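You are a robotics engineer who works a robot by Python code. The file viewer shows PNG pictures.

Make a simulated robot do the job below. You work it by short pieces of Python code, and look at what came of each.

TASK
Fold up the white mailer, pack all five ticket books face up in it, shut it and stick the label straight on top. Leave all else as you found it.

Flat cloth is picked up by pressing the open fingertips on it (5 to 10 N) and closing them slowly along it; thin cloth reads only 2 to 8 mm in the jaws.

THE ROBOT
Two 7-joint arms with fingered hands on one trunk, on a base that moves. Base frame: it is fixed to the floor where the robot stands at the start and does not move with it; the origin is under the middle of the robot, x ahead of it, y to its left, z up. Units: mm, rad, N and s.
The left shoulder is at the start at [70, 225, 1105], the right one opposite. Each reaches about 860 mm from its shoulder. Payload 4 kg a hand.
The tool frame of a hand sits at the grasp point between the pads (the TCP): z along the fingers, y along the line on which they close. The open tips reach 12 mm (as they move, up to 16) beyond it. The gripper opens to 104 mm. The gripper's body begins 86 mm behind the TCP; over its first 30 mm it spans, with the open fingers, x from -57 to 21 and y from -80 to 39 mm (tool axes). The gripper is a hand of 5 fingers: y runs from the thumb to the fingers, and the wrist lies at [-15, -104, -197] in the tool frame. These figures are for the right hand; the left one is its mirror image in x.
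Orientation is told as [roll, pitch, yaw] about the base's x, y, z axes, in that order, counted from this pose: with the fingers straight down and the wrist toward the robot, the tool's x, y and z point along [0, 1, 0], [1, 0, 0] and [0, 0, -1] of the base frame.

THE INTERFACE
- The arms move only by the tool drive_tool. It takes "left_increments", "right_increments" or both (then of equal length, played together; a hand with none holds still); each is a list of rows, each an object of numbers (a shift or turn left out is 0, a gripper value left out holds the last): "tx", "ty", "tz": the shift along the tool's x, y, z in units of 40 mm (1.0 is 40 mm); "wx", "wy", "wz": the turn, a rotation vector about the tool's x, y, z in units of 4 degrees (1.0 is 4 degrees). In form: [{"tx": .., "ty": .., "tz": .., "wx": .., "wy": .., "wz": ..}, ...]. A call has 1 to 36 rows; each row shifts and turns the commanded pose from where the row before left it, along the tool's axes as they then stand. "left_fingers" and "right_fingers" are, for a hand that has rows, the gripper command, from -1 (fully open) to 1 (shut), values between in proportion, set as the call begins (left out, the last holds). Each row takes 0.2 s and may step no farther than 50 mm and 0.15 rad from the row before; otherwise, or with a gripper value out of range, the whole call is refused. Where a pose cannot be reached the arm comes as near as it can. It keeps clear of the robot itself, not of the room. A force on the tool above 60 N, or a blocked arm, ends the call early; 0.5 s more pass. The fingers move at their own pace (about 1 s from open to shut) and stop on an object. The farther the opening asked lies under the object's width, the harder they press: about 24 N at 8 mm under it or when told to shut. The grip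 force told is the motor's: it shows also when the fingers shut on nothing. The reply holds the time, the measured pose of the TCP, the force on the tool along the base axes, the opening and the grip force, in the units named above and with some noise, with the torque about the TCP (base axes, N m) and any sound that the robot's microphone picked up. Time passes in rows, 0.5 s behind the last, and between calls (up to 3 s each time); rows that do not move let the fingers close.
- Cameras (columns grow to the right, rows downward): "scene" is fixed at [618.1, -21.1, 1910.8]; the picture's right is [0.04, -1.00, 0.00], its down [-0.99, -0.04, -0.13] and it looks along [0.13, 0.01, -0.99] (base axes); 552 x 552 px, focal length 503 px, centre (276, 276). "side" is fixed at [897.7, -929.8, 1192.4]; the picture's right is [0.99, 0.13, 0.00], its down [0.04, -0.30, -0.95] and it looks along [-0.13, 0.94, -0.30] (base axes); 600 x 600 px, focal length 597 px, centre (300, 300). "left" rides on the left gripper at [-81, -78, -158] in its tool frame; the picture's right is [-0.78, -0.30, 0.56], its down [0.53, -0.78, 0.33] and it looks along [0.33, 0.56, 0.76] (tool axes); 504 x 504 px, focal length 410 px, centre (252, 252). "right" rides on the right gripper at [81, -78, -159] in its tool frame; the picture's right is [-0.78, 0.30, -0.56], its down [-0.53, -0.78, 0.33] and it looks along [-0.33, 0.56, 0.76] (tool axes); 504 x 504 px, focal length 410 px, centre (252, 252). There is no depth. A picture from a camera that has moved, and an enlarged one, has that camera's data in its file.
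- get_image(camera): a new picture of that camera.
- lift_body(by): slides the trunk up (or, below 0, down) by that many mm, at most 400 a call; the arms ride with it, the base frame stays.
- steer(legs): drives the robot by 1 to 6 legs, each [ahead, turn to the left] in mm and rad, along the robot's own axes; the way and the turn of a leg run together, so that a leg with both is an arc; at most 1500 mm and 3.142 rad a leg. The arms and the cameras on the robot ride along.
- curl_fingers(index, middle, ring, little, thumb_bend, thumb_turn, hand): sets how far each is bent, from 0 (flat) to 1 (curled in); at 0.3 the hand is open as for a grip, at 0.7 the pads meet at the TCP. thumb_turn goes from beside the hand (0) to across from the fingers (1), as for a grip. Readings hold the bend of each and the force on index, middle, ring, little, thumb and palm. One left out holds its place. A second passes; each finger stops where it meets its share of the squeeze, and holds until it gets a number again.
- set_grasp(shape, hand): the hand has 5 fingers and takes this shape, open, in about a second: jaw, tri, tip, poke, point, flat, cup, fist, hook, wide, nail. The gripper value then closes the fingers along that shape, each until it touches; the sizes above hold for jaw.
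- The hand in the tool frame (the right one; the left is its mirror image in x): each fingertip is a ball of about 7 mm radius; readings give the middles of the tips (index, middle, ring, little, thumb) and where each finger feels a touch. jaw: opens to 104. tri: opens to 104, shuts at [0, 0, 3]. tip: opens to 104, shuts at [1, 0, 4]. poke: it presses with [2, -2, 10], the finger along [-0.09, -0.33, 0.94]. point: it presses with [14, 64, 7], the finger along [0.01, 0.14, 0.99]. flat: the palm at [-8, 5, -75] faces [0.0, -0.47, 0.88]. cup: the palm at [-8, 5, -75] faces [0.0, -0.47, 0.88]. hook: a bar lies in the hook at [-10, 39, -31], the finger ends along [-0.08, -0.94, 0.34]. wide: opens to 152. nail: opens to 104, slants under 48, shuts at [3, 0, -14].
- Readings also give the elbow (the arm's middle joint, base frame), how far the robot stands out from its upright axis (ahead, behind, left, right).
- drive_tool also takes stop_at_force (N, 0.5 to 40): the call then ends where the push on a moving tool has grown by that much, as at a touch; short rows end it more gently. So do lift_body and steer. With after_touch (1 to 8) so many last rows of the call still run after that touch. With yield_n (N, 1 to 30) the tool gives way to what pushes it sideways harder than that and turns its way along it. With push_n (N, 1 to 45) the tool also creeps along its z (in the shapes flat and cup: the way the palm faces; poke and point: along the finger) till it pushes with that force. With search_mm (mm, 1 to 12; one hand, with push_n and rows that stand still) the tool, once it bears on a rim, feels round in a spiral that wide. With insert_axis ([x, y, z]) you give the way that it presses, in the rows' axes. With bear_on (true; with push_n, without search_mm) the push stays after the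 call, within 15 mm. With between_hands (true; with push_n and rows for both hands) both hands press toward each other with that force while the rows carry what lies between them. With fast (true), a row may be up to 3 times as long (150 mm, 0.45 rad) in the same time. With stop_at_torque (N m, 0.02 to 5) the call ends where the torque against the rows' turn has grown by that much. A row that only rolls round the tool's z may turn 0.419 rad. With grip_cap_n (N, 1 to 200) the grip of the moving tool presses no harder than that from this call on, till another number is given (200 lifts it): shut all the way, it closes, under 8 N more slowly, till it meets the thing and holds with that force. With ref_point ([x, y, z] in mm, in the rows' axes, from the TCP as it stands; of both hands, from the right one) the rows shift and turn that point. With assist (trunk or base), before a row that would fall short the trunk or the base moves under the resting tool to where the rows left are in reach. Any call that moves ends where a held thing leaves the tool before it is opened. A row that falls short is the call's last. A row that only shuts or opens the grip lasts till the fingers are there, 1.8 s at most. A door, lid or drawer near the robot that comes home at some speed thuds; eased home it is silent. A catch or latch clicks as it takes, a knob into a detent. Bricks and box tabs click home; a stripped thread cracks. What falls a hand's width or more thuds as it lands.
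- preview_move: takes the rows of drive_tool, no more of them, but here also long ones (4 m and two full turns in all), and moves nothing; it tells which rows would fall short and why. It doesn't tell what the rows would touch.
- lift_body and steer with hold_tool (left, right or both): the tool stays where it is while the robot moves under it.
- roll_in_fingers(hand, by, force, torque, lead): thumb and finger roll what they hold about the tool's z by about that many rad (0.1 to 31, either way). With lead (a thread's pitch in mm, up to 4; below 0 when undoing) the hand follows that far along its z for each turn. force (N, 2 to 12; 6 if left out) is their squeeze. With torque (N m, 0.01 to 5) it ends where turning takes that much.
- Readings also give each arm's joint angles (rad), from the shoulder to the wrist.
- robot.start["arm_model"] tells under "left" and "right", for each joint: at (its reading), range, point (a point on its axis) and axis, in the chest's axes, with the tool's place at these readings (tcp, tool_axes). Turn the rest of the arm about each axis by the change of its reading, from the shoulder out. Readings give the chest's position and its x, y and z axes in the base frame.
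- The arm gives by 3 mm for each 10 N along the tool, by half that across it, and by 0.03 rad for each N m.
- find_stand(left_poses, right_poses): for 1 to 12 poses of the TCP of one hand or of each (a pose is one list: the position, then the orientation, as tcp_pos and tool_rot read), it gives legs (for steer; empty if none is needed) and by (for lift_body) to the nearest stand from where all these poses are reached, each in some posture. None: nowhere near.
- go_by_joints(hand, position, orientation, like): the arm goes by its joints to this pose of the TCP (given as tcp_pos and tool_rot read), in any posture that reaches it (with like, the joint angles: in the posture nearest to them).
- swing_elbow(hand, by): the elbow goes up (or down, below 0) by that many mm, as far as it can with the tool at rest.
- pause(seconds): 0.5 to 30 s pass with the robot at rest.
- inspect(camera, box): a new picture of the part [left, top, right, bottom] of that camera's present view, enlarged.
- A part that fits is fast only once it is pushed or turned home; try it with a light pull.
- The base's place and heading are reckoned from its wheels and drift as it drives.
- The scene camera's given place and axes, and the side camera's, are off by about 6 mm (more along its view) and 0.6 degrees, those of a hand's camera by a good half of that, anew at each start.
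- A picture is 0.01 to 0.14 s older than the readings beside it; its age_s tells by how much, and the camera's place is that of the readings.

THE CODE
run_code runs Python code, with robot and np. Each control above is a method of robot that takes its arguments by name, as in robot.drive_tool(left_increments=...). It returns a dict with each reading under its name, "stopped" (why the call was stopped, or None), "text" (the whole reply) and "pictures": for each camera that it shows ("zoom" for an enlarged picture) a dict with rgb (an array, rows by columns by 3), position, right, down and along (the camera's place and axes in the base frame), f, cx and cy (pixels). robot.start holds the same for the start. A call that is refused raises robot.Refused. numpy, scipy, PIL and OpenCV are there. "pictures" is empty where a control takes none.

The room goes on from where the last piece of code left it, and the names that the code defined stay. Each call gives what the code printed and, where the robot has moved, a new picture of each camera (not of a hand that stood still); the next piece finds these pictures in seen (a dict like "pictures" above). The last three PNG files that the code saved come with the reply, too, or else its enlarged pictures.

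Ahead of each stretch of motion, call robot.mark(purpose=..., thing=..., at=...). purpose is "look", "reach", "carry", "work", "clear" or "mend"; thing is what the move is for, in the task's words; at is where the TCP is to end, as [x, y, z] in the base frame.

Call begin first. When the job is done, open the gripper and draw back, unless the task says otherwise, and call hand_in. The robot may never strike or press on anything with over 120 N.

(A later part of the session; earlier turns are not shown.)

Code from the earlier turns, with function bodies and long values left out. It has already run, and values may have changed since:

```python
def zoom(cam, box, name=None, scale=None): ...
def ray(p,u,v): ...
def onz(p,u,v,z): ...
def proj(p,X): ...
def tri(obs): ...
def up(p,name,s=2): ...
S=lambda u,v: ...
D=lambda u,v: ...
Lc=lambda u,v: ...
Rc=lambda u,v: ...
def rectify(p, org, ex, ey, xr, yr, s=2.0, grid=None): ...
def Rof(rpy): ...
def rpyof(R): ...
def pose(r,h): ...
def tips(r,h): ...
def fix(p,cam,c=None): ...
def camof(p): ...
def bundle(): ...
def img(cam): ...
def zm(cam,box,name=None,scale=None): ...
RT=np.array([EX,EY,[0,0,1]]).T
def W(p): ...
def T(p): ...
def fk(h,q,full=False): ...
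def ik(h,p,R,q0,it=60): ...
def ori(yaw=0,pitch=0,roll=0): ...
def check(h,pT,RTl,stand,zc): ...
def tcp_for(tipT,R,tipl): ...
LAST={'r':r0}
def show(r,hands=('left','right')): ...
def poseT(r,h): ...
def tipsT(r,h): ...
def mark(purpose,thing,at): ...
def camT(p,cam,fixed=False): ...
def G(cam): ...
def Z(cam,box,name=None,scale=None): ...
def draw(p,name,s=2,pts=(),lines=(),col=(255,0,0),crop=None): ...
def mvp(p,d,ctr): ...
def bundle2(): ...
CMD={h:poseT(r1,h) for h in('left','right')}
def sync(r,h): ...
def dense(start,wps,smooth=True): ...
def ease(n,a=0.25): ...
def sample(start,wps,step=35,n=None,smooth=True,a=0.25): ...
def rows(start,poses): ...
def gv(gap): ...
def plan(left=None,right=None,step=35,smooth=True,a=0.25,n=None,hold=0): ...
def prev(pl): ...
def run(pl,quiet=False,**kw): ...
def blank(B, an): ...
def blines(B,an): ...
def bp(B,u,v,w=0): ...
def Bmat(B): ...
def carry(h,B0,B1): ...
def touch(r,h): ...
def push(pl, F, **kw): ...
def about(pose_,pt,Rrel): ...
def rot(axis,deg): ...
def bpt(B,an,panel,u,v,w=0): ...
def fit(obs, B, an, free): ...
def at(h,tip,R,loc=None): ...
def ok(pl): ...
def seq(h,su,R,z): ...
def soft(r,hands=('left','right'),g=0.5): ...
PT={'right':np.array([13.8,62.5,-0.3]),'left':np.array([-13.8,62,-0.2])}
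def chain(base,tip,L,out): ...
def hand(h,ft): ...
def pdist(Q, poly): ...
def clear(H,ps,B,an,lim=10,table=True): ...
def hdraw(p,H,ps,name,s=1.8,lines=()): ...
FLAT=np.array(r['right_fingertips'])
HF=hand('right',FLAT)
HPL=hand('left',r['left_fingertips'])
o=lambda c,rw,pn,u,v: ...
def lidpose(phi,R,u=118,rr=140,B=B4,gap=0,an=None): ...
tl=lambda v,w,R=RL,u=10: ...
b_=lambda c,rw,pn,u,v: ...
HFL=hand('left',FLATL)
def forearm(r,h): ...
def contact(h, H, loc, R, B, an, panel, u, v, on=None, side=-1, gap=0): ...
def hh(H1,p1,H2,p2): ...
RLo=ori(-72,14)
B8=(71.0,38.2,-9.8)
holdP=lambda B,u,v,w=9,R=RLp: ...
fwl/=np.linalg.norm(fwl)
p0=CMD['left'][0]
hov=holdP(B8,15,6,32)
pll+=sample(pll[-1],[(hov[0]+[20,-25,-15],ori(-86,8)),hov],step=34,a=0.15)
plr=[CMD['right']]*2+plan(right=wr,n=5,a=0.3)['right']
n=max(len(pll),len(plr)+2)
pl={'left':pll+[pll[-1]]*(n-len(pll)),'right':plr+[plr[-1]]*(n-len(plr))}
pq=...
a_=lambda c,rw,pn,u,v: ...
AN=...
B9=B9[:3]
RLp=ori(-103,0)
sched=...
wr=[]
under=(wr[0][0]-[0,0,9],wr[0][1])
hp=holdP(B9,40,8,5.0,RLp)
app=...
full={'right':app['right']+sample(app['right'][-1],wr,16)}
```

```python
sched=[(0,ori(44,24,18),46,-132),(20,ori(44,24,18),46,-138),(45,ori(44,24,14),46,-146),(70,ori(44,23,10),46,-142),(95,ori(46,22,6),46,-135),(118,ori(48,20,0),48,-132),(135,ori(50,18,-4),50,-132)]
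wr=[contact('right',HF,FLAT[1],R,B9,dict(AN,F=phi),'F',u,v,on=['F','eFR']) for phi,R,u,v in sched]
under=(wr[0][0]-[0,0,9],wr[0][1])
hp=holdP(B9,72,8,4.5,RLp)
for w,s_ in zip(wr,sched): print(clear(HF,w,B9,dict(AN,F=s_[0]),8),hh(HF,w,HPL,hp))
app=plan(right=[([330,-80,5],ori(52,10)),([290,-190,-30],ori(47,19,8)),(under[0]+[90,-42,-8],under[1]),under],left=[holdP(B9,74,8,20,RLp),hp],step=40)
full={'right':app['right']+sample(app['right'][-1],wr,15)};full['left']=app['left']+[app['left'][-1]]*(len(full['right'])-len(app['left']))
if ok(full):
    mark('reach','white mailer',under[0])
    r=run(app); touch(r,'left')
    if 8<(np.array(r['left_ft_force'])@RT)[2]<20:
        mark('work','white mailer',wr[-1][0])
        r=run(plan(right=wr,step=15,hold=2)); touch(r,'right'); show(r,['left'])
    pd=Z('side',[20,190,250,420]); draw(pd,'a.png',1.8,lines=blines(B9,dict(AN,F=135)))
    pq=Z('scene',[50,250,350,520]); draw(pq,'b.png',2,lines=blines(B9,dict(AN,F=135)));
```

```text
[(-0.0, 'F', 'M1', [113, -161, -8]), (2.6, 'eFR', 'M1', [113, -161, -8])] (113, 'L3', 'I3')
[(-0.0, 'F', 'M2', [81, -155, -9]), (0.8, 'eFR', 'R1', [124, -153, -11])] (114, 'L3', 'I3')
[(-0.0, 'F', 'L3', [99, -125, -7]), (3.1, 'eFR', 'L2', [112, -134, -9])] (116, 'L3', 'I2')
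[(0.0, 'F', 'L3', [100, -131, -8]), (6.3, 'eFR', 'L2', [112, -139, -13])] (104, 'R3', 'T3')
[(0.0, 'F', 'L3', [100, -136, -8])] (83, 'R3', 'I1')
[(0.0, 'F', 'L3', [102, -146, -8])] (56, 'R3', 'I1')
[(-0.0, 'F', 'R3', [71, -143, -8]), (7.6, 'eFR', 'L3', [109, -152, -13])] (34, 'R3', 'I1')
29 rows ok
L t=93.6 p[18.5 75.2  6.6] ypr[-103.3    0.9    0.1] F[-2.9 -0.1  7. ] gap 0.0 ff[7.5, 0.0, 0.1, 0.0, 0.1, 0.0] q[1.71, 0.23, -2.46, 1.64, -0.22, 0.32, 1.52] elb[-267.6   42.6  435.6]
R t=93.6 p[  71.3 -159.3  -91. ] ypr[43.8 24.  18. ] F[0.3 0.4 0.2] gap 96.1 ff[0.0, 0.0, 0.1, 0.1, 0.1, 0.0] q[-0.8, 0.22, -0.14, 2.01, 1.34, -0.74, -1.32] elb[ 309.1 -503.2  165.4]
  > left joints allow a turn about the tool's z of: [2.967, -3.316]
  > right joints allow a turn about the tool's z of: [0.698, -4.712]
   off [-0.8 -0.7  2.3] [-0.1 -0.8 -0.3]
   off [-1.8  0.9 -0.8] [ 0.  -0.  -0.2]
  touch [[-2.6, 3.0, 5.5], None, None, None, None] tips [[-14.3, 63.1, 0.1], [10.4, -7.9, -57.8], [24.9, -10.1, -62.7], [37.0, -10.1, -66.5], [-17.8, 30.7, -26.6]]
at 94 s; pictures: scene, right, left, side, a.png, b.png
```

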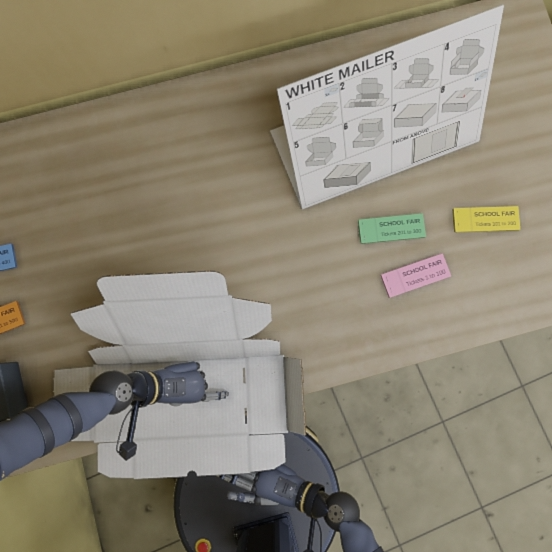

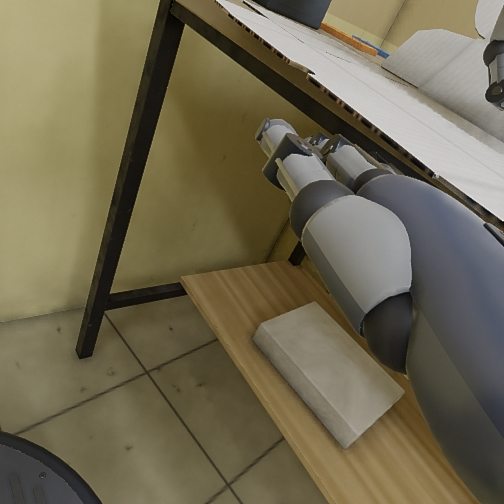

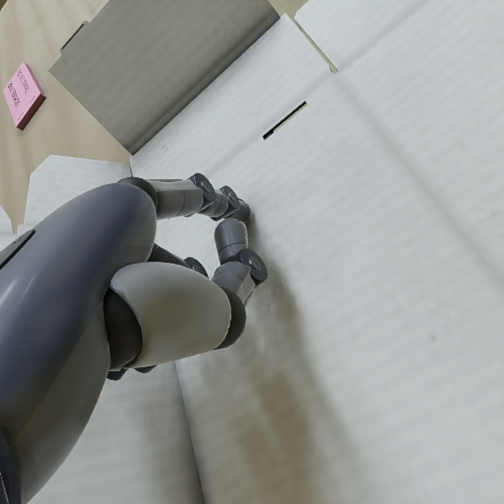

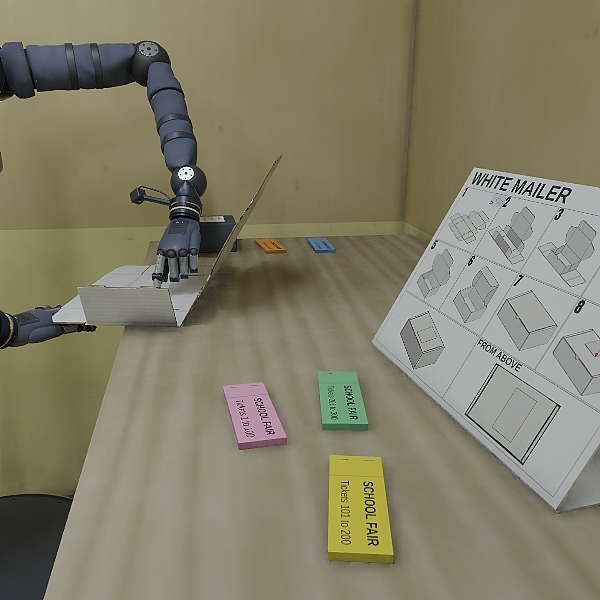

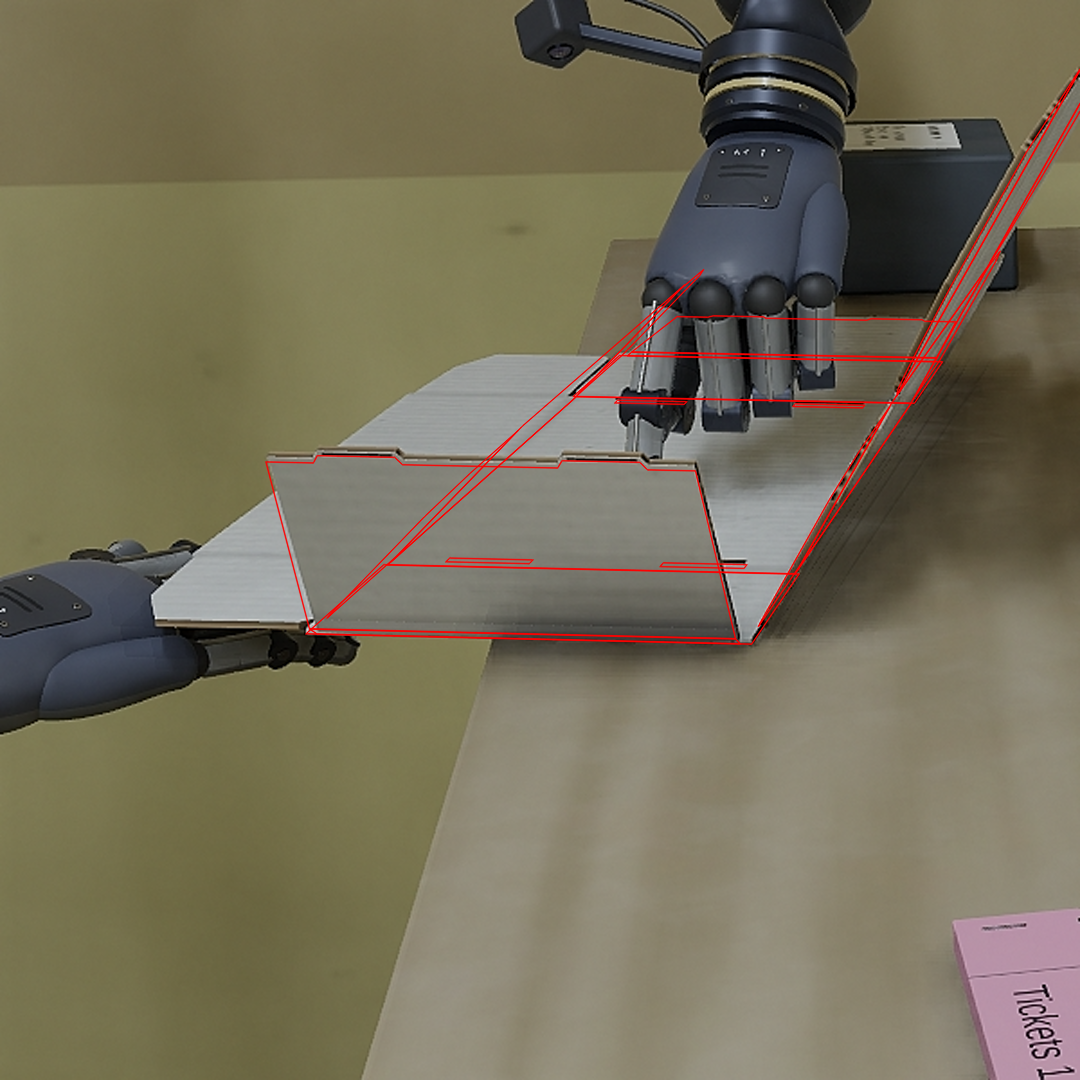

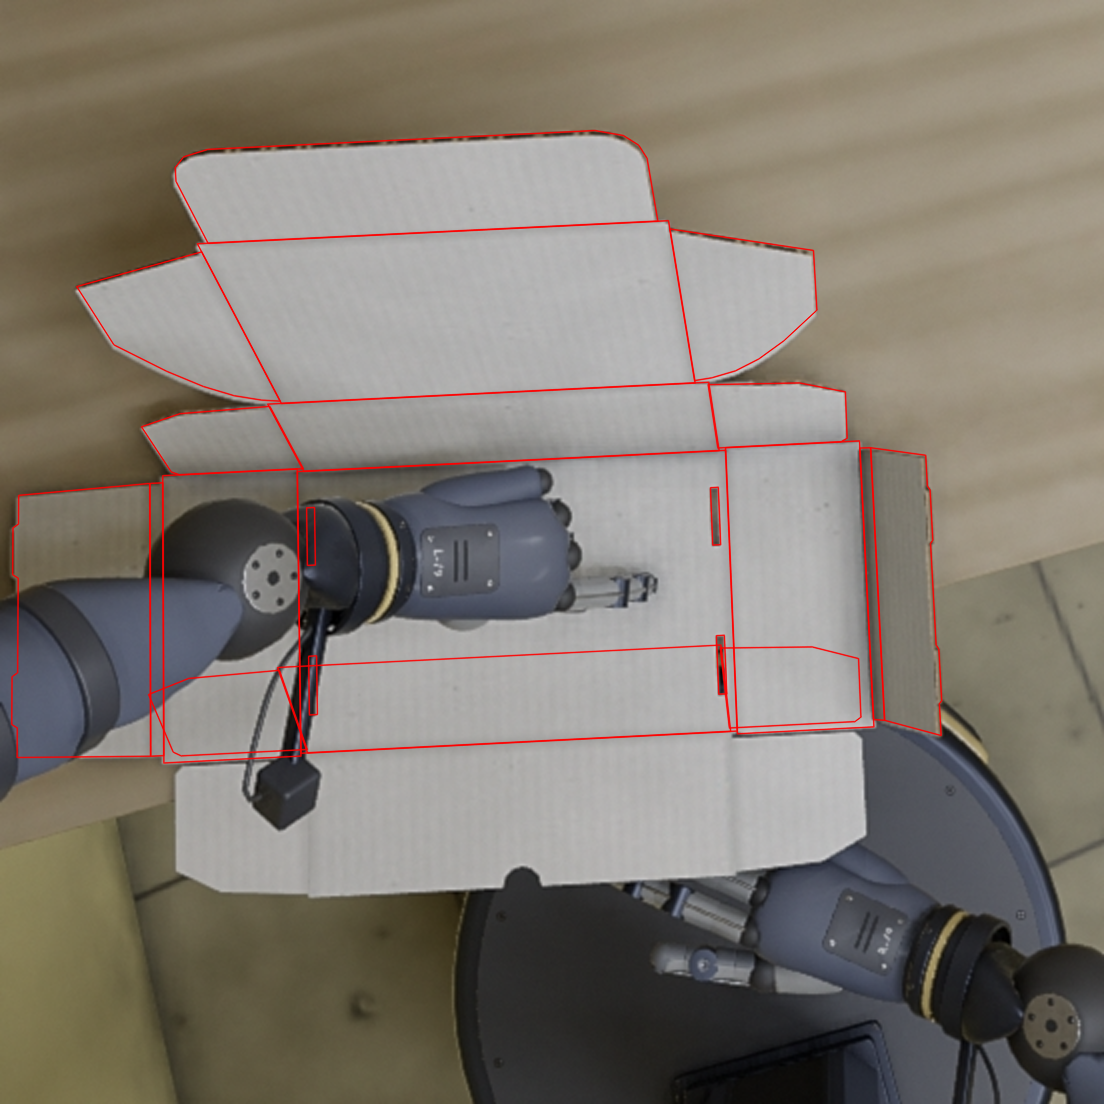

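```python
plr=plan(right=wr,step=14,hold=2)['right']
pL=(CMD['left'][0]+[-1,0,-3.2],CMD['left'][1])
pl={'right':[CMD['right']]+plr}; pl['left']=[pL]*len(pl['right'])
mark('work','white mailer',wr[-1][0])
r=run(pl); touch(r,'right')
pd=Z('side',[20,190,250,420]); draw(pd,'a.png',1.8,lines=blines(B9,dict(AN,F=135)))
pq=Z('scene',[50,250,350,520]); draw(pq,'b.png',2,lines=blines(B9,dict(AN,F=135)));
```

```text
R t=97.7 p[109.4 -71.3  -0.7] ypr[50.5 18.6 -4.7] F[-1.2 -2.8  2. ] gap 96.1 ff[0.0, 0.0, 1.5, 1.6, 0.2, 0.0] q[-0.69, 0.26, -0.16, 2.38, 0.67, -0.84, -0.81] elb[ 320.1 -474.8  146.5]
L t=97.7 p[20.6 77.9  5.8] ypr[-102.5    1.4    0.3] F[ 3.1  4.2 10.9] gap 95.9 ff[10.2, 0.1, 0.0, 0.1, 0.0, 0.0] q[1.7, 0.24, -2.45, 1.64, -0.22, 0.32, 1.52] elb[-275.3   40.6  432.8]
  > left joints allow a turn about the tool's z of: [2.967, -3.316]
  > right joints allow a turn about the tool's z of: [0.524, -4.887]
   off [-0.6  1.1  0.8] [0.9 0.1 0.2]
   off [2.3 2.  4.7] [ 0.  -1.5  0.5]
  touch [None, None, [-3.5, 1.5, 4.4], [-3.1, 0.6, 4.5], None] tips [[10.9, 96.4, -23.5], [-10.5, 107.0, -19.7], [-32.9, 98.4, -25.7], [-55.5, 77.1, -38.3], [41.3, 56.8, -47.6]]
at 98 s; pictures: scene, right, left, side, a.png, b.png
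```

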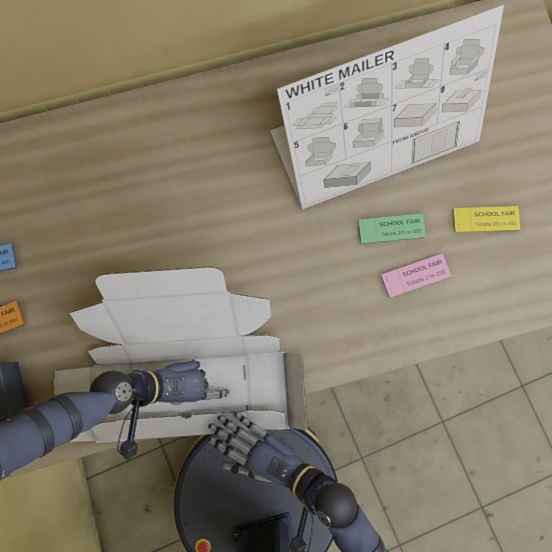

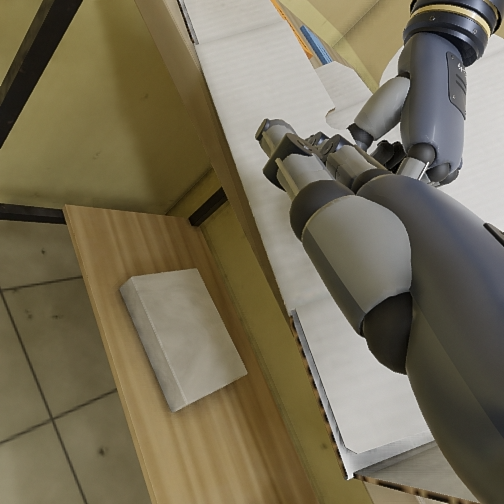

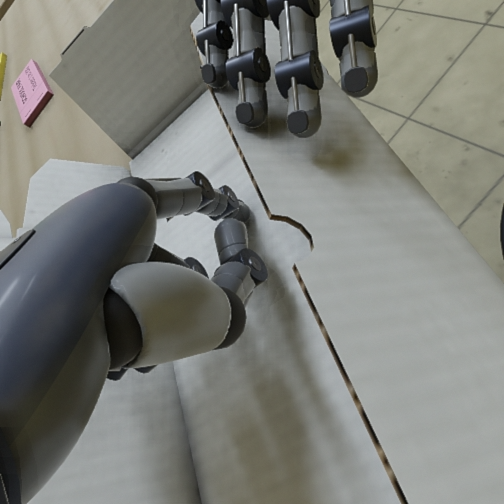

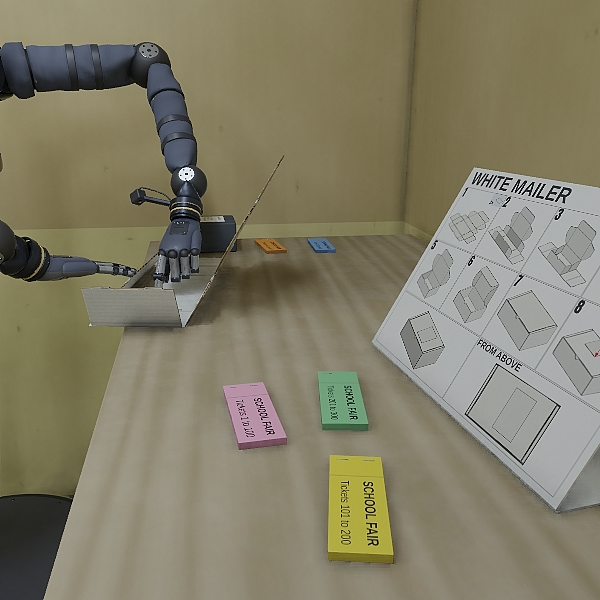

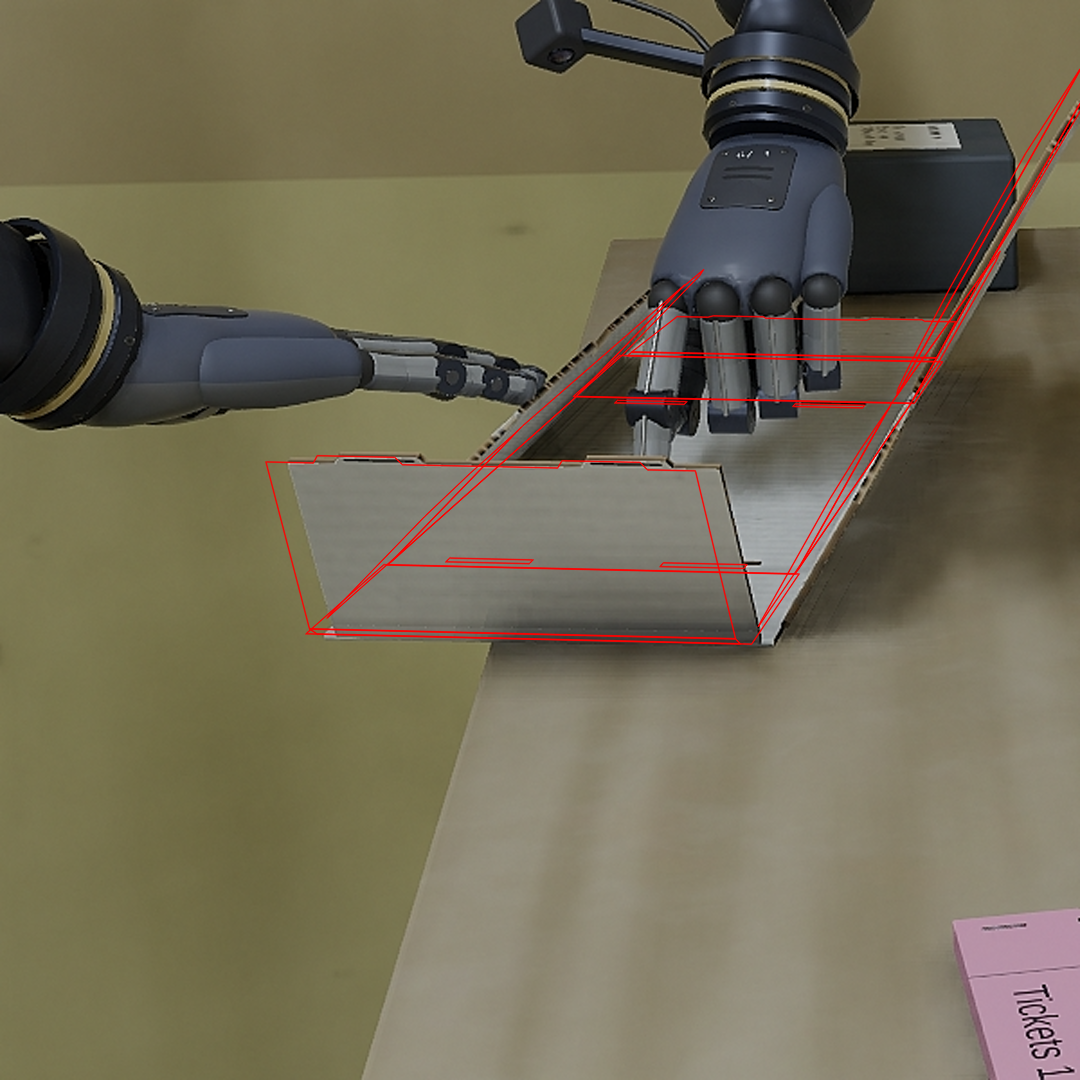

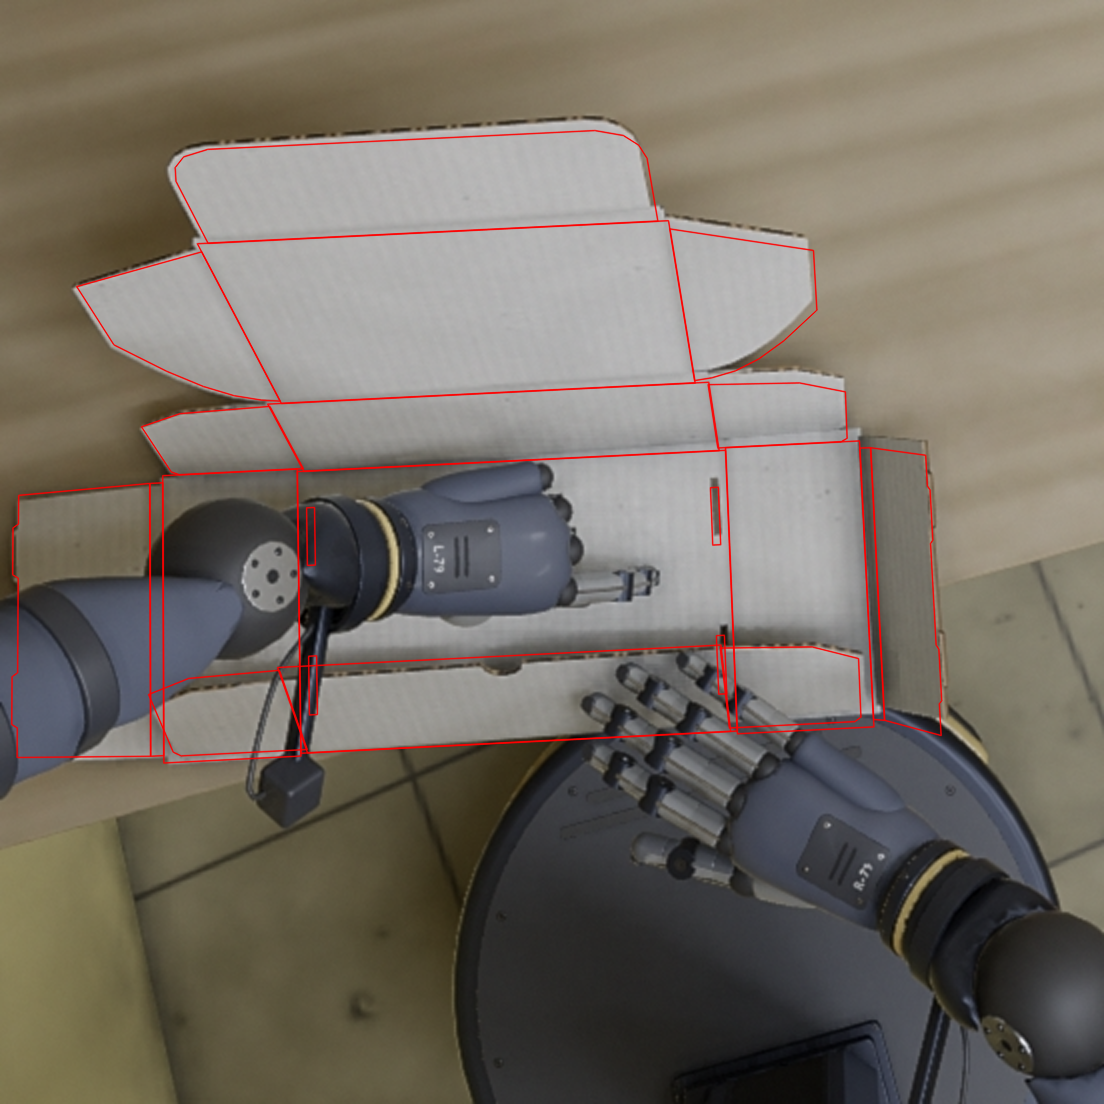

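```python
B10=(5,60,-11.4); AN={'B':61,'F':64,'iR':68}
POINT=np.array([[13.8,62.5,-0.3],[-9.4,-6.5,-57.7],[-24.8,-10.7,-62.4],[-36.5,-10.3,-67.4],[18.1,30.4,-27.3]]); HP=hand('right',POINT)
def earpath(h,H,B,an,ear,sched,show_=True,other=None):
    out=[];sv=-1 if ear[1]=='F' else 1;su=1 if ear[2]=='R' else -1
    for eps,dphi,R,a,b in sched:
        a2=dict(an);a2[ear]=eps;a2[ear[1]]=an[ear[1]]+dphi
        ps=contact(h,H,PT[h],R,B,a2,ear,su*(117.5+a),sv*(77.5+b));out.append(ps)
        if show_: print(eps,ps[0],clear(H,ps,B,a2,12),hh(H,ps,*other) if other else '',check(h,*ps,(15,-355,0),1255)[:24])
    return out
hp=holdP(B10,-12,5,5.0,ori(-98))
sF=[(0,0,ori(25,25),52,45),(30,6,ori(32,18),52,45),(60,5,ori(45,10),52,48),(90,0,ori(58,5),52,50),(118,-3,ori(72,5),52,50),(145,-6,ori(85,5),52,50)]
wF=earpath('right',HP,B10,AN,'eFR',sF,other=(HPL,hp))
AN2=dict(AN,eFR=72)
sB=[(0,0,ori(88,15),58,45),(30,6,ori(80,12),55,45),(60,5,ori(68,8),52,48),(90,0,ori(52,5),52,50),(118,-3,ori(38,3),52,50),(145,-6,ori(25,0),52,50)]
wB=earpath('right',HP,B10,AN2,'eBR',sB,other=(HPL,hp))
```

```text
0 [ 186.9 -121.3   11.8] [(0.0, 'eFR', 'I3', [170, -122, -8])] (201, 'I3', 'I3') err 0 0.00 margin 0.08 q
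30 [196.6 -89.4  30.7] [(-0.0, 'eFR', 'I3', [170, -122, -8])] (187, 'I3', 'I3') err 2 0.00 margin 0.00 q
60 [194.6 -58.7  49.9] [(0.0, 'eFR', 'I3', [170, -125, -8]), (1.7, 'iR', 'R1', [285, -60, 10])] (169, 'I3', 'I3') err 2 0.00 margin 0.00 q
90 [177.7 -37.7  63.5] [(-0.0, 'eFR', 'I3', [169, -127, -8])] (148, 'I3', 'I2') err 0 0.00 margin 0.06 q
118 [155.1 -23.1  63.6] [(0.0, 'eFR', 'I3', [170, -128, -8])] (129, 'I3', 'I2') err 0 0.00 margin 0.17 q
145 [131.7 -19.1  57.4] [(-0.0, 'eFR', 'I3', [170, -127, -8])] (118, 'I3', 'I2') err 0 0.00 margin 0.27 q
0 [260.3 148.7  16.3] [(-0.0, 'eBR', 'I2', [187, 142, -8])] (206, 'I3', 'I3') err 0 0.00 margin 0.67 q
30 [249.9 105.8  36.9] [(-5.7, 'iR', 'T2', [276, 77, 0]), (0.0, 'eBR', 'I2', [180, 136, -9])] (189, 'I3', 'I3') err 0 0.00 margin 0.83 q
60 [226.7  78.3  53. ] [(0.0, 'eBR', 'I3', [170, 125, -8]), (8.5, 'iR', 'M2', [292, 69, 12])] (168, 'I3', 'I3') err 0 0.00 margin 0.54 q
90 [196.7  62.9  64.7] [(-0.0, 'eBR', 'I3', [170, 127, -8])] (147, 'I3', 'I2') err 0 0.00 margin 0.32 q
118 [164.7  60.2  66.7] [(-0.0, 'eBR', 'I3', [170, 128, -8])] (127, 'I3', 'I2') err 0 0.00 margin 0.23 q
145 [136.9  68.3  63. ] [(-0.0, 'eBR', 'I3', [170, 128, -8])] (115, 'I3', 'I2') err 0 0.00 margin 0.24 q
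at 98 s; pictures: none, as the robot has not moved
```

```python
STAND=[(15,-355,0),1335]
def earpath(h,H,B,an,ear,sched,show_=True,other=None):
    out=[];sv=-1 if ear[1]=='F' else 1;su=1 if ear[2]=='R' else -1
    for eps,dphi,R,a,b in sched:
        a2=dict(an);a2[ear]=eps;a2[ear[1]]=an[ear[1]]+dphi
        ps=contact(h,H,PT[h],R,B,a2,ear,su*(117.5+a),sv*(77.5+b));out.append(ps)
        if show_: print(eps,ps[0],clear(H,ps,B,a2,12),hh(H,ps,*other) if other else '',check(h,*ps,*STAND)[:24])
    return out
sF=[(0,0,ori(15,18),52,48),(30,6,ori(18,12),52,48),(60,5,ori(28,4),52,52),(90,0,ori(48,-2),52,54),(118,-3,ori(68,-2),52,52),(148,-6,ori(85,0),52,50)]
wF=earpath('right',HP,B10,AN,'eFR',sF,other=(HPL,hp))
sB=[(0,0,ori(98,8),58,52),(30,6,ori(94,0),55,54),(60,5,ori(78,-3),52,55),(90,0,ori(58,-3),52,54),(118,-3,ori(40,-2),52,52),(148,-6,ori(25,0),52,50)]
wB=earpath('right',HP,B10,AN2,'eBR',sB,other=(HPL,hp))
preF=(wF[0][0]+[6,-32,0],wF[0][1])
print('flat at pre',clear(HF,preF,B10,AN,20))
preF=(wF[0][0]+[22,-72,-2],ori(22,18)); print('flat at pre',clear(HF,preF,B10,AN,20),check('right',*preF,(15,-355,0),1255)[:24])
rel=[contact('right',HF,FLAT[1],R,B10,dict(AN,F=phi),'F',u,v,on=['F','eFR']) for phi,R,u,v in[(105,ori(46,21,4),52,-134),(80,ori(42,22,6),70,-136)]]
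plr=plan(right=rel+[preF],step=22)['right']
n=len(plr); k=n-5
hovL=holdP(B10,-12,5,18,ori(-98))
pll=[CMD['left']]*k+sample(CMD['left'],[(CMD['left'][0]+[-12,1,17],ori(-102)),hovL],n=5)
pl={'right':plr,'left':pll}
for a in plr: print(a[0],clear(HF,a,B10,AN,15)[:2])
ok(pl)
```

```text
0 [ 178.8 -131.8   21.1] [(0.0, 'eFR', 'I2', [173, -141, -9])] (202, 'I3', 'I3') err 0 0.00 margin 0.25 q
30 [ 185.2 -101.2   39.8] [(-0.0, 'eFR', 'I3', [170, -126, -8])] (188, 'I3', 'I3') err 0 0.00 margin 0.15 q
60 [182.5 -75.   60.1] [(0.0, 'eFR', 'I3', [170, -129, -8])] (171, 'I3', 'I3') err 0 0.00 margin 0.08 q
90 [172.9 -49.7  74.7] [(-0.0, 'eFR', 'I3', [169, -132, -8])] (150, 'I3', 'I2') err 0 0.00 margin 0.14 q
118 [154.6 -28.5  72.9] [(-0.0, 'eFR', 'I3', [170, -130, -8])] (130, 'I3', 'I2') err 0 0.00 margin 0.27 q
148 [129.8 -20.4  61.8] [(-0.0, 'eFR', 'I3', [170, -128, -8])] (117, 'I3', 'I2') err 0 0.00 margin 0.41 q
0 [259.1 160.5  31.1] [(-0.0, 'eBR', 'I2', [180, 144, -9])] (207, 'I3', 'I3') err 0 0.00 margin 0.63 q
30 [250.3 125.2  57.7] [(0.0, 'eBR', 'I2', [177, 146, -8]), (11.1, 'wR', 'R0', [200, 226, 1])] (193, 'I3', 'I3') err 0 0.00 margin 0.81 q
60 [230.4  92.4  71. ] [(0.0, 'eBR', 'I2', [176, 147, -8])] (172, 'I3', 'I3') err 0 0.00 margin 0.75 q
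90 [199.8  70.9  76.9] [(-0.0, 'eBR', 'I3', [170, 131, -8])] (149, 'I3', 'I2') err 0 0.00 margin 0.52 q
118 [166.3  62.9  73.8] [(-0.0, 'eBR', 'I3', [169, 130, -8])] (128, 'I3', 'I2') err 0 0.00 margin 0.41 q
148 [135.5  70.4  61.9] [(0.0, 'eBR', 'I3', [169, 128, -8])] (114, 'I3', 'I2') err 0 0.00 margin 0.41 q
flat at pre [(3.7, 'eFR', 'I3', [173, -159, 0]), (20.0, 'iR', 'R3', [272, -94, 18])]
flat at pre [] err 0 0.00 margin 0.02 q
[105.7 -79.5   1.6] [(-8.6, 'F', 'I1', [87, -155, 0]), (6.9, 'eFR', 'M1', [113, -162, 13])]
[100.2 -92.3   5.1] [(-8.9, 'F', 'I2', [67, -152, 0]), (5.8, 'eFR', 'palm', [171, -165, 12])]
[  97.4 -109.4    6.6] [(-4.6, 'F', 'I3', [50, -150, -3]), (1.1, 'eFR', 'R1', [120, -158, 9])]
[ 100.  -127.6    1.3] [(-8.7, 'F', 'R2', [110, -149, 1]), (-6.5, 'eFR', 'R1', [118, -153, -3])]
[ 105.6 -142.9   -2.2] [(-7.6, 'eFR', 'L2', [139, -143, 0]), (-6.9, 'F', 'R3', [95, -134, 1])]
[ 113.6 -155.9   -2.1] [(-3.4, 'eFR', 'L3', [143, -139, -4]), (-1.0, 'F', 'R3', [109, -138, -7])]
[ 124.5 -168.2   -1.3] [(5.0, 'eFR', 'L3', [160, -144, -12]), (7.9, 'F', 'R3', [126, -141, -14])]
[ 138.4 -179.4    0.6] [(10.8, 'eFR', 'R3', [146, -145, -19])]
[ 155.2 -189.1    4. ] [(13.7, 'eFR', 'R3', [168, -150, -22])]
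[ 174.7 -197.1    9.5] []
[ 191.1 -201.8   15.2] []
[ 200.8 -203.8   19.1] []
12 rows ok
at 98 s; pictures: scene, side
```

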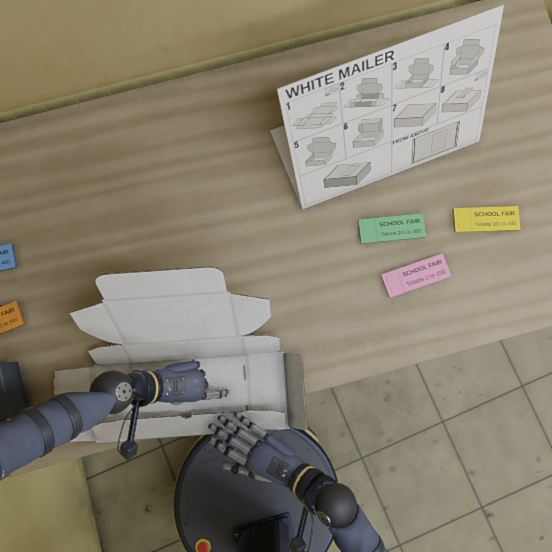

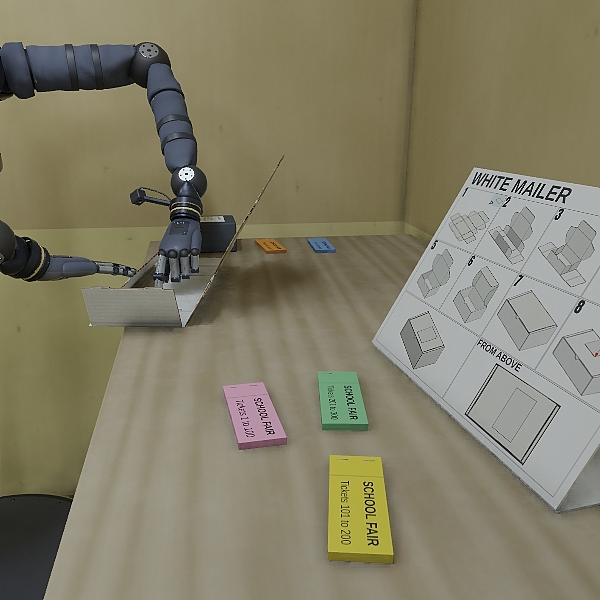

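```python
mark('reach','white mailer',wF[0][0])
r=run(pl); soft(r,g=0.6)
r=robot.lift_body(by=80,hold_tool='both'); show(r); sync(r,'left'); sync(r,'right')
r=robot.set_grasp(shape='point',hand='right'); soft(r,g=0.5); LAST['r']=r
pd=Z('side',[20,190,250,420]); draw(pd,'a.png',1.8,lines=blines(B10,AN))
pq=Z('scene',[50,250,350,520]); draw(pq,'b.png',2,lines=blines(B10,AN));
```

```text
R t=102.9 p[ 200.  -201.5   19.3] ypr[21.7 18.2  0.2] F[0.1 0.4 0.3] gap 96.1 ff[0.1, 0.0, 0.0, 0.0, 0.0, 0.0] q[-0.68, 1.28, -1.12, 2.49, -1.35, -1.02, 1.71] elb[ 550.6 -354.7  313.5]
L t=102.9 p[-66.3  89.   15.7] ypr[-97.9   0.2   0.2] F[-0.6  0.2 -0.7] gap 95.9 ff[0.1, 0.0, 0.1, 0.0, 0.0, 0.1] q[1.78, 0.45, -2.53, 1.73, -0.24, 0.35, 1.46] elb[-337.4   18.   452.6]
  > left joints allow a turn about the tool's z of: [5.76, -0.175]
  > right joints allow a turn about the tool's z of: [1.047, -0.698]
   off [-0.8  2.3  0.2] [ 0.1  0.3 -0.2]
   off [-1.1 -0.6 -2.1] [ 0.2 -0.2  0.1]
L t=104.7 p[-65.5  87.2  17. ] ypr[-98.    0.1   0.2] F[-0.2 -0.4 -0.2] gap 95.9 ff[0.0, 0.0, 0.1, 0.1, 0.0, 0.0] q[1.53, 0.42, -2.47, 1.54, -0.28, 0.33, 1.38] elb[-328.5   22.4  460.4]
R t=104.7 p[ 200.6 -202.9   18.4] ypr[21.7 18.2  0.1] F[0.6 0.3 0.2] gap 96.1 ff[0.1, 0.0, 0.0, 0.1, 0.0, 0.0] q[-0.59, 1.12, -1.12, 2.22, -1.38, -0.91, 1.82] elb[ 531.8 -369.9  349.9]
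at 106 s; pictures: scene, right, left, side, a.png, b.png
```

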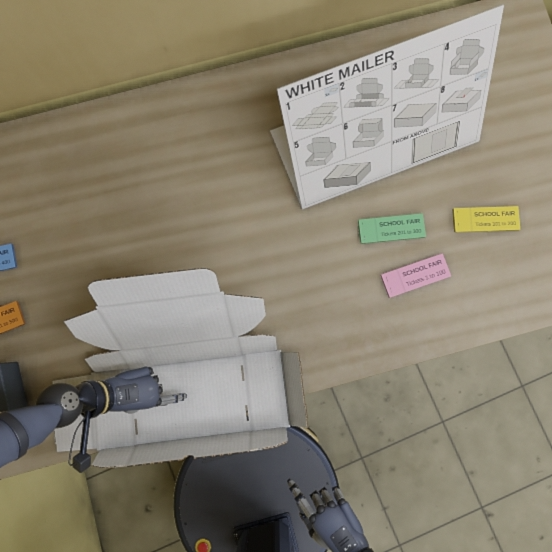

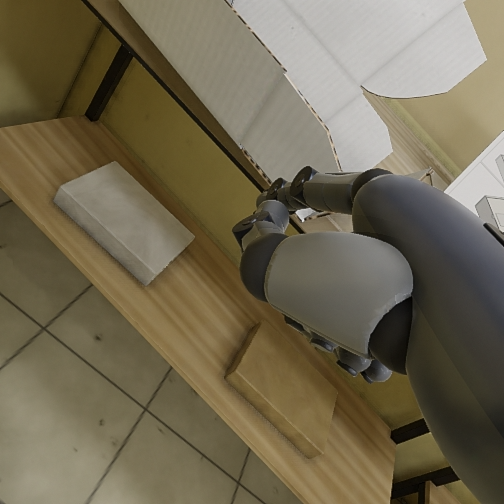

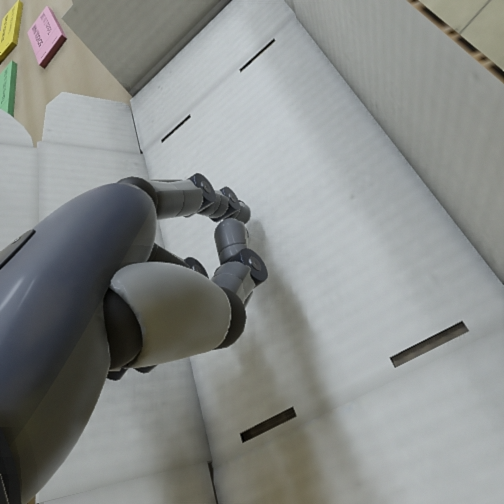

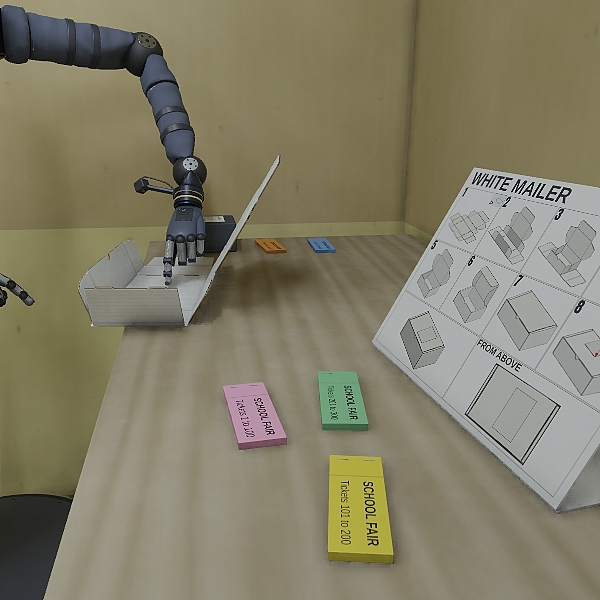

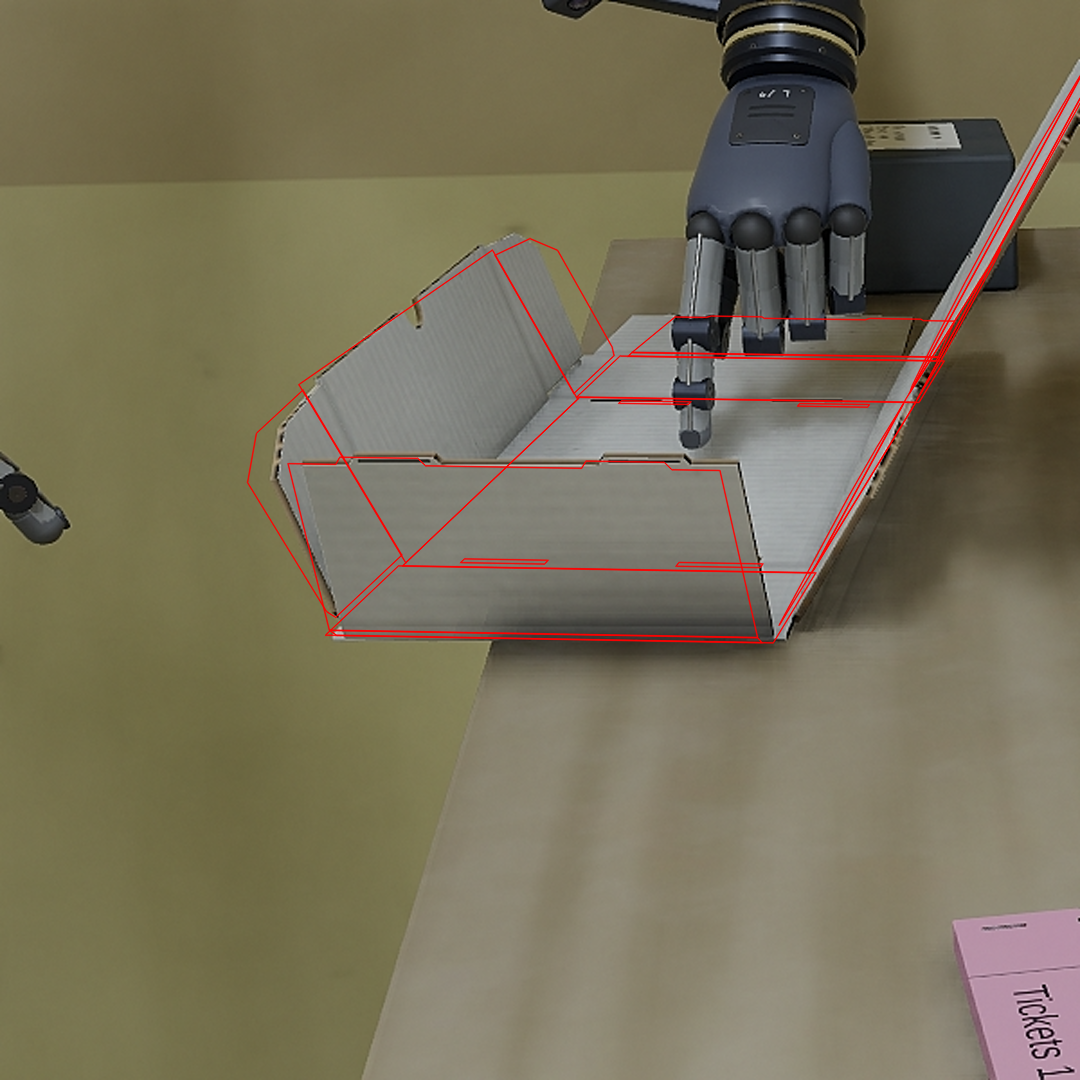

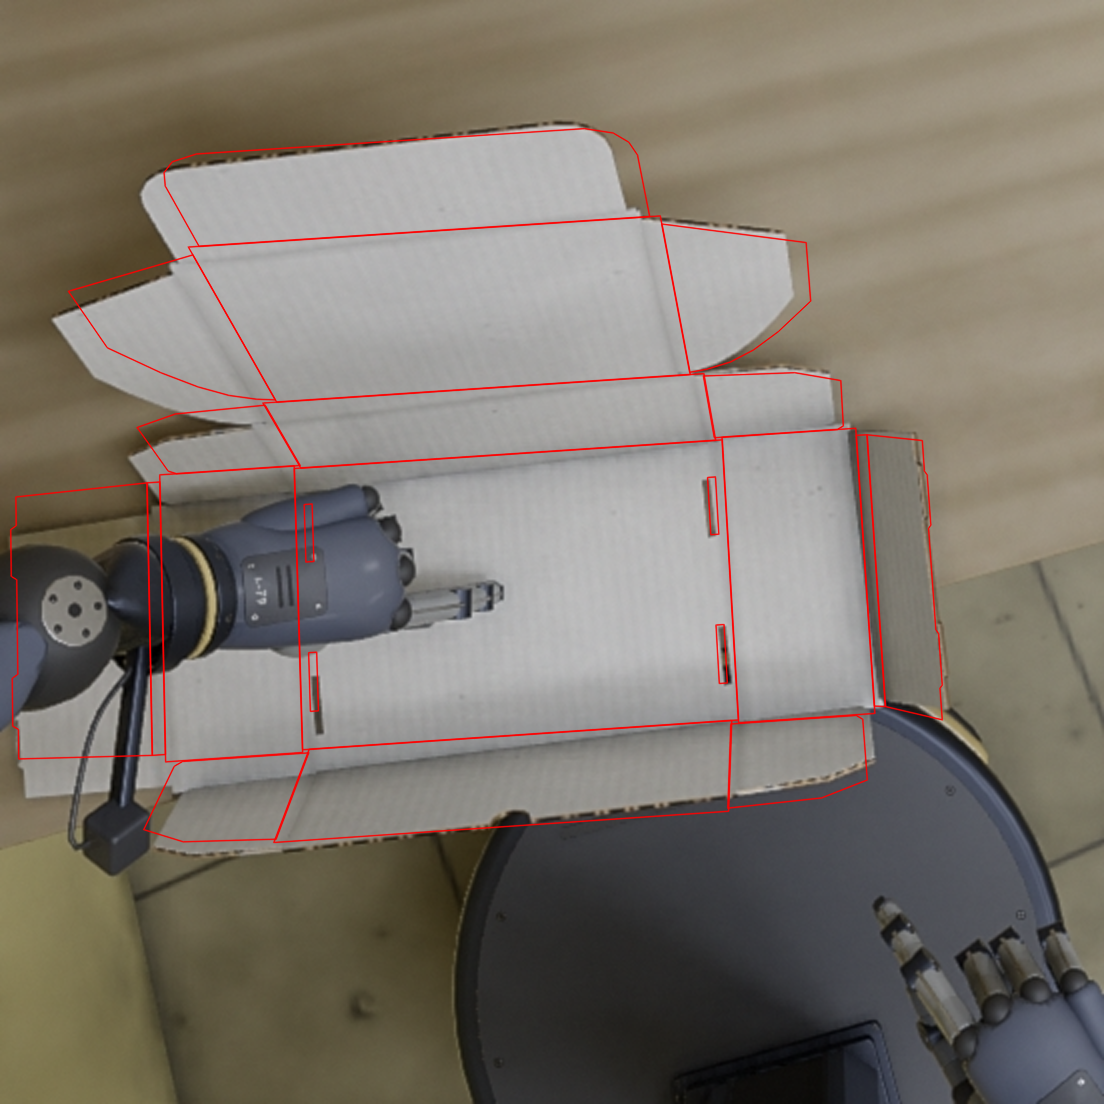

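```python
a_=lambda c,rw,pn,u,v:(pq,c/2,rw/2,pn,u,v,1.5); b_=lambda c,rw,pn,u,v:(pd,c/1.8,rw/1.8,pn,u,v,0)
B11,AN=fit([a_(709,508,'bot',114.4,41),a_(725,656,'bot',114.4,-41),a_(317,705,'bot',-114.4,-41),a_(783,233,'wR',178,275),a_(52,319,'wL',-178,275),a_(128,455,'eBL',-191,137),a_(635,209,'lid',110.7,305.8),a_(874,760,'eFR',191,-137),a_(155,846,'eFL',-191,-137),a_(916,434,'iR',279.6,72),a_(946,709,'iR',279.6,-72),a_(25,797,'iL',-279.6,-72),b_(275,478,'eFR',191,-137),b_(514,234,'eFL',-166.5,-149)],B10,AN,['X','Y','yaw','B','F','iR'])
B11=B11[:3]
hp=holdP(B11,-12,5,4.0,ori(-98))
sF=[(0,0,ori(17,18),52,48),(30,5,ori(20,12),52,48),(60,4,ori(30,4),52,52),(90,0,ori(50,-2),52,54),(118,-3,ori(70,-2),52,52),(150,-5,ori(88,0),52,50)]
wF=earpath('right',HP,B11,AN,'eFR',sF,other=(HPL,hp))
plr=plan(right=wF,step=18,hold=1)['right']
pll=sample(CMD['left'],[hp],n=3,a=0); pl={'right':plr,'left':pll+[hp]*(len(plr)-3)}
if ok(pl):
    mark('work','white mailer',wF[-1][0])
    r=run(pl); touch(r,'right')
    pq=Z('scene',[150,320,350,520]); draw(pq,'b.png',1.8,lines=blines(B11,dict(AN,eFR=150,F=AN['F']-5)));
```

```text
fit {'X': 3.4, 'Y': 53.5, 'yaw': -8.5, 'B': 59.2, 'F': 71.5, 'iR': 66.8} res mm [0.2 0.4 0.2 1.5 0.8 2.  2.  1.2 2.6 1.7 0.9 0.4 1.4 0.6]
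0 [ 186.7 -123.5   24.9] [(0.0, 'eFR', 'I3', [170, -126, -8])] (200, 'I3', 'I3') err 0 0.00 margin 0.24 q
30 [191.5 -93.2  39.3] [(0.0, 'eFR', 'I3', [170, -126, -8])] (186, 'I3', 'I3') err 0 0.00 margin 0.16 q
60 [187.7 -66.1  57.5] [(0.0, 'eFR', 'I3', [169, -130, -8])] (168, 'I3', 'I3') err 0 0.00 margin 0.11 q
90 [177.5 -39.5  71.1] [(0.0, 'eFR', 'I3', [170, -132, -8])] (146, 'I3', 'I2') err 0 0.00 margin 0.18 q
118 [158.4 -19.5  70. ] [(0.0, 'eFR', 'I3', [169, -130, -8])] (125, 'I3', 'I2') err 0 0.00 margin 0.32 q
150 [132.  -12.7  60.2] [(-0.0, 'eFR', 'I3', [170, -128, -8])] (112, 'I3', 'I2') err 0 0.00 margin 0.45 q
28 rows ok
R t=111.4 p[130.4 -13.9  60.4] ypr[88.1 -0.2  0.1] F[-0.2  0.4 -0.6] gap 0.2 ff[0.6, 0.0, 0.0, 0.0, 0.0, 0.1] q[0.74, 0.96, -1.39, 2.06, 1.25, -0.78, -0.58] elb[ 501.9 -148.2  340.4]
L t=111.4 p[-64.9  84.4   8.7] ypr[-97.7   0.9  -0.2] F[1.6 0.7 7.7] gap 0.2 ff[7.2, 0.1, 0.0, 0.0, 0.1, 0.0] q[1.49, 0.43, -2.44, 1.52, -0.28, 0.34, 1.36] elb[-333.8   22.7  447.4]
  > left joints allow a turn about the tool's z of: [4.712, -3.491]
  > right joints allow a turn about the tool's z of: [2.793, -3.84]
   off [-1.6 -1.2  0.2] [-0.1 -0.2  0.1]
   off [2.3 1.9 4.9] [-0.3 -0.8  0.3]
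  touch [[5.0, 3.9, 4.8], None, None, None, None] tips [[13.6, 63.9, -0.2], [-9.5, -7.8, -57.9], [-24.8, -9.8, -62.8], [-37.3, -9.8, -66.8], [17.5, 30.6, -27.0]]
at 111 s; pictures: scene, right, left, side, b.png
```

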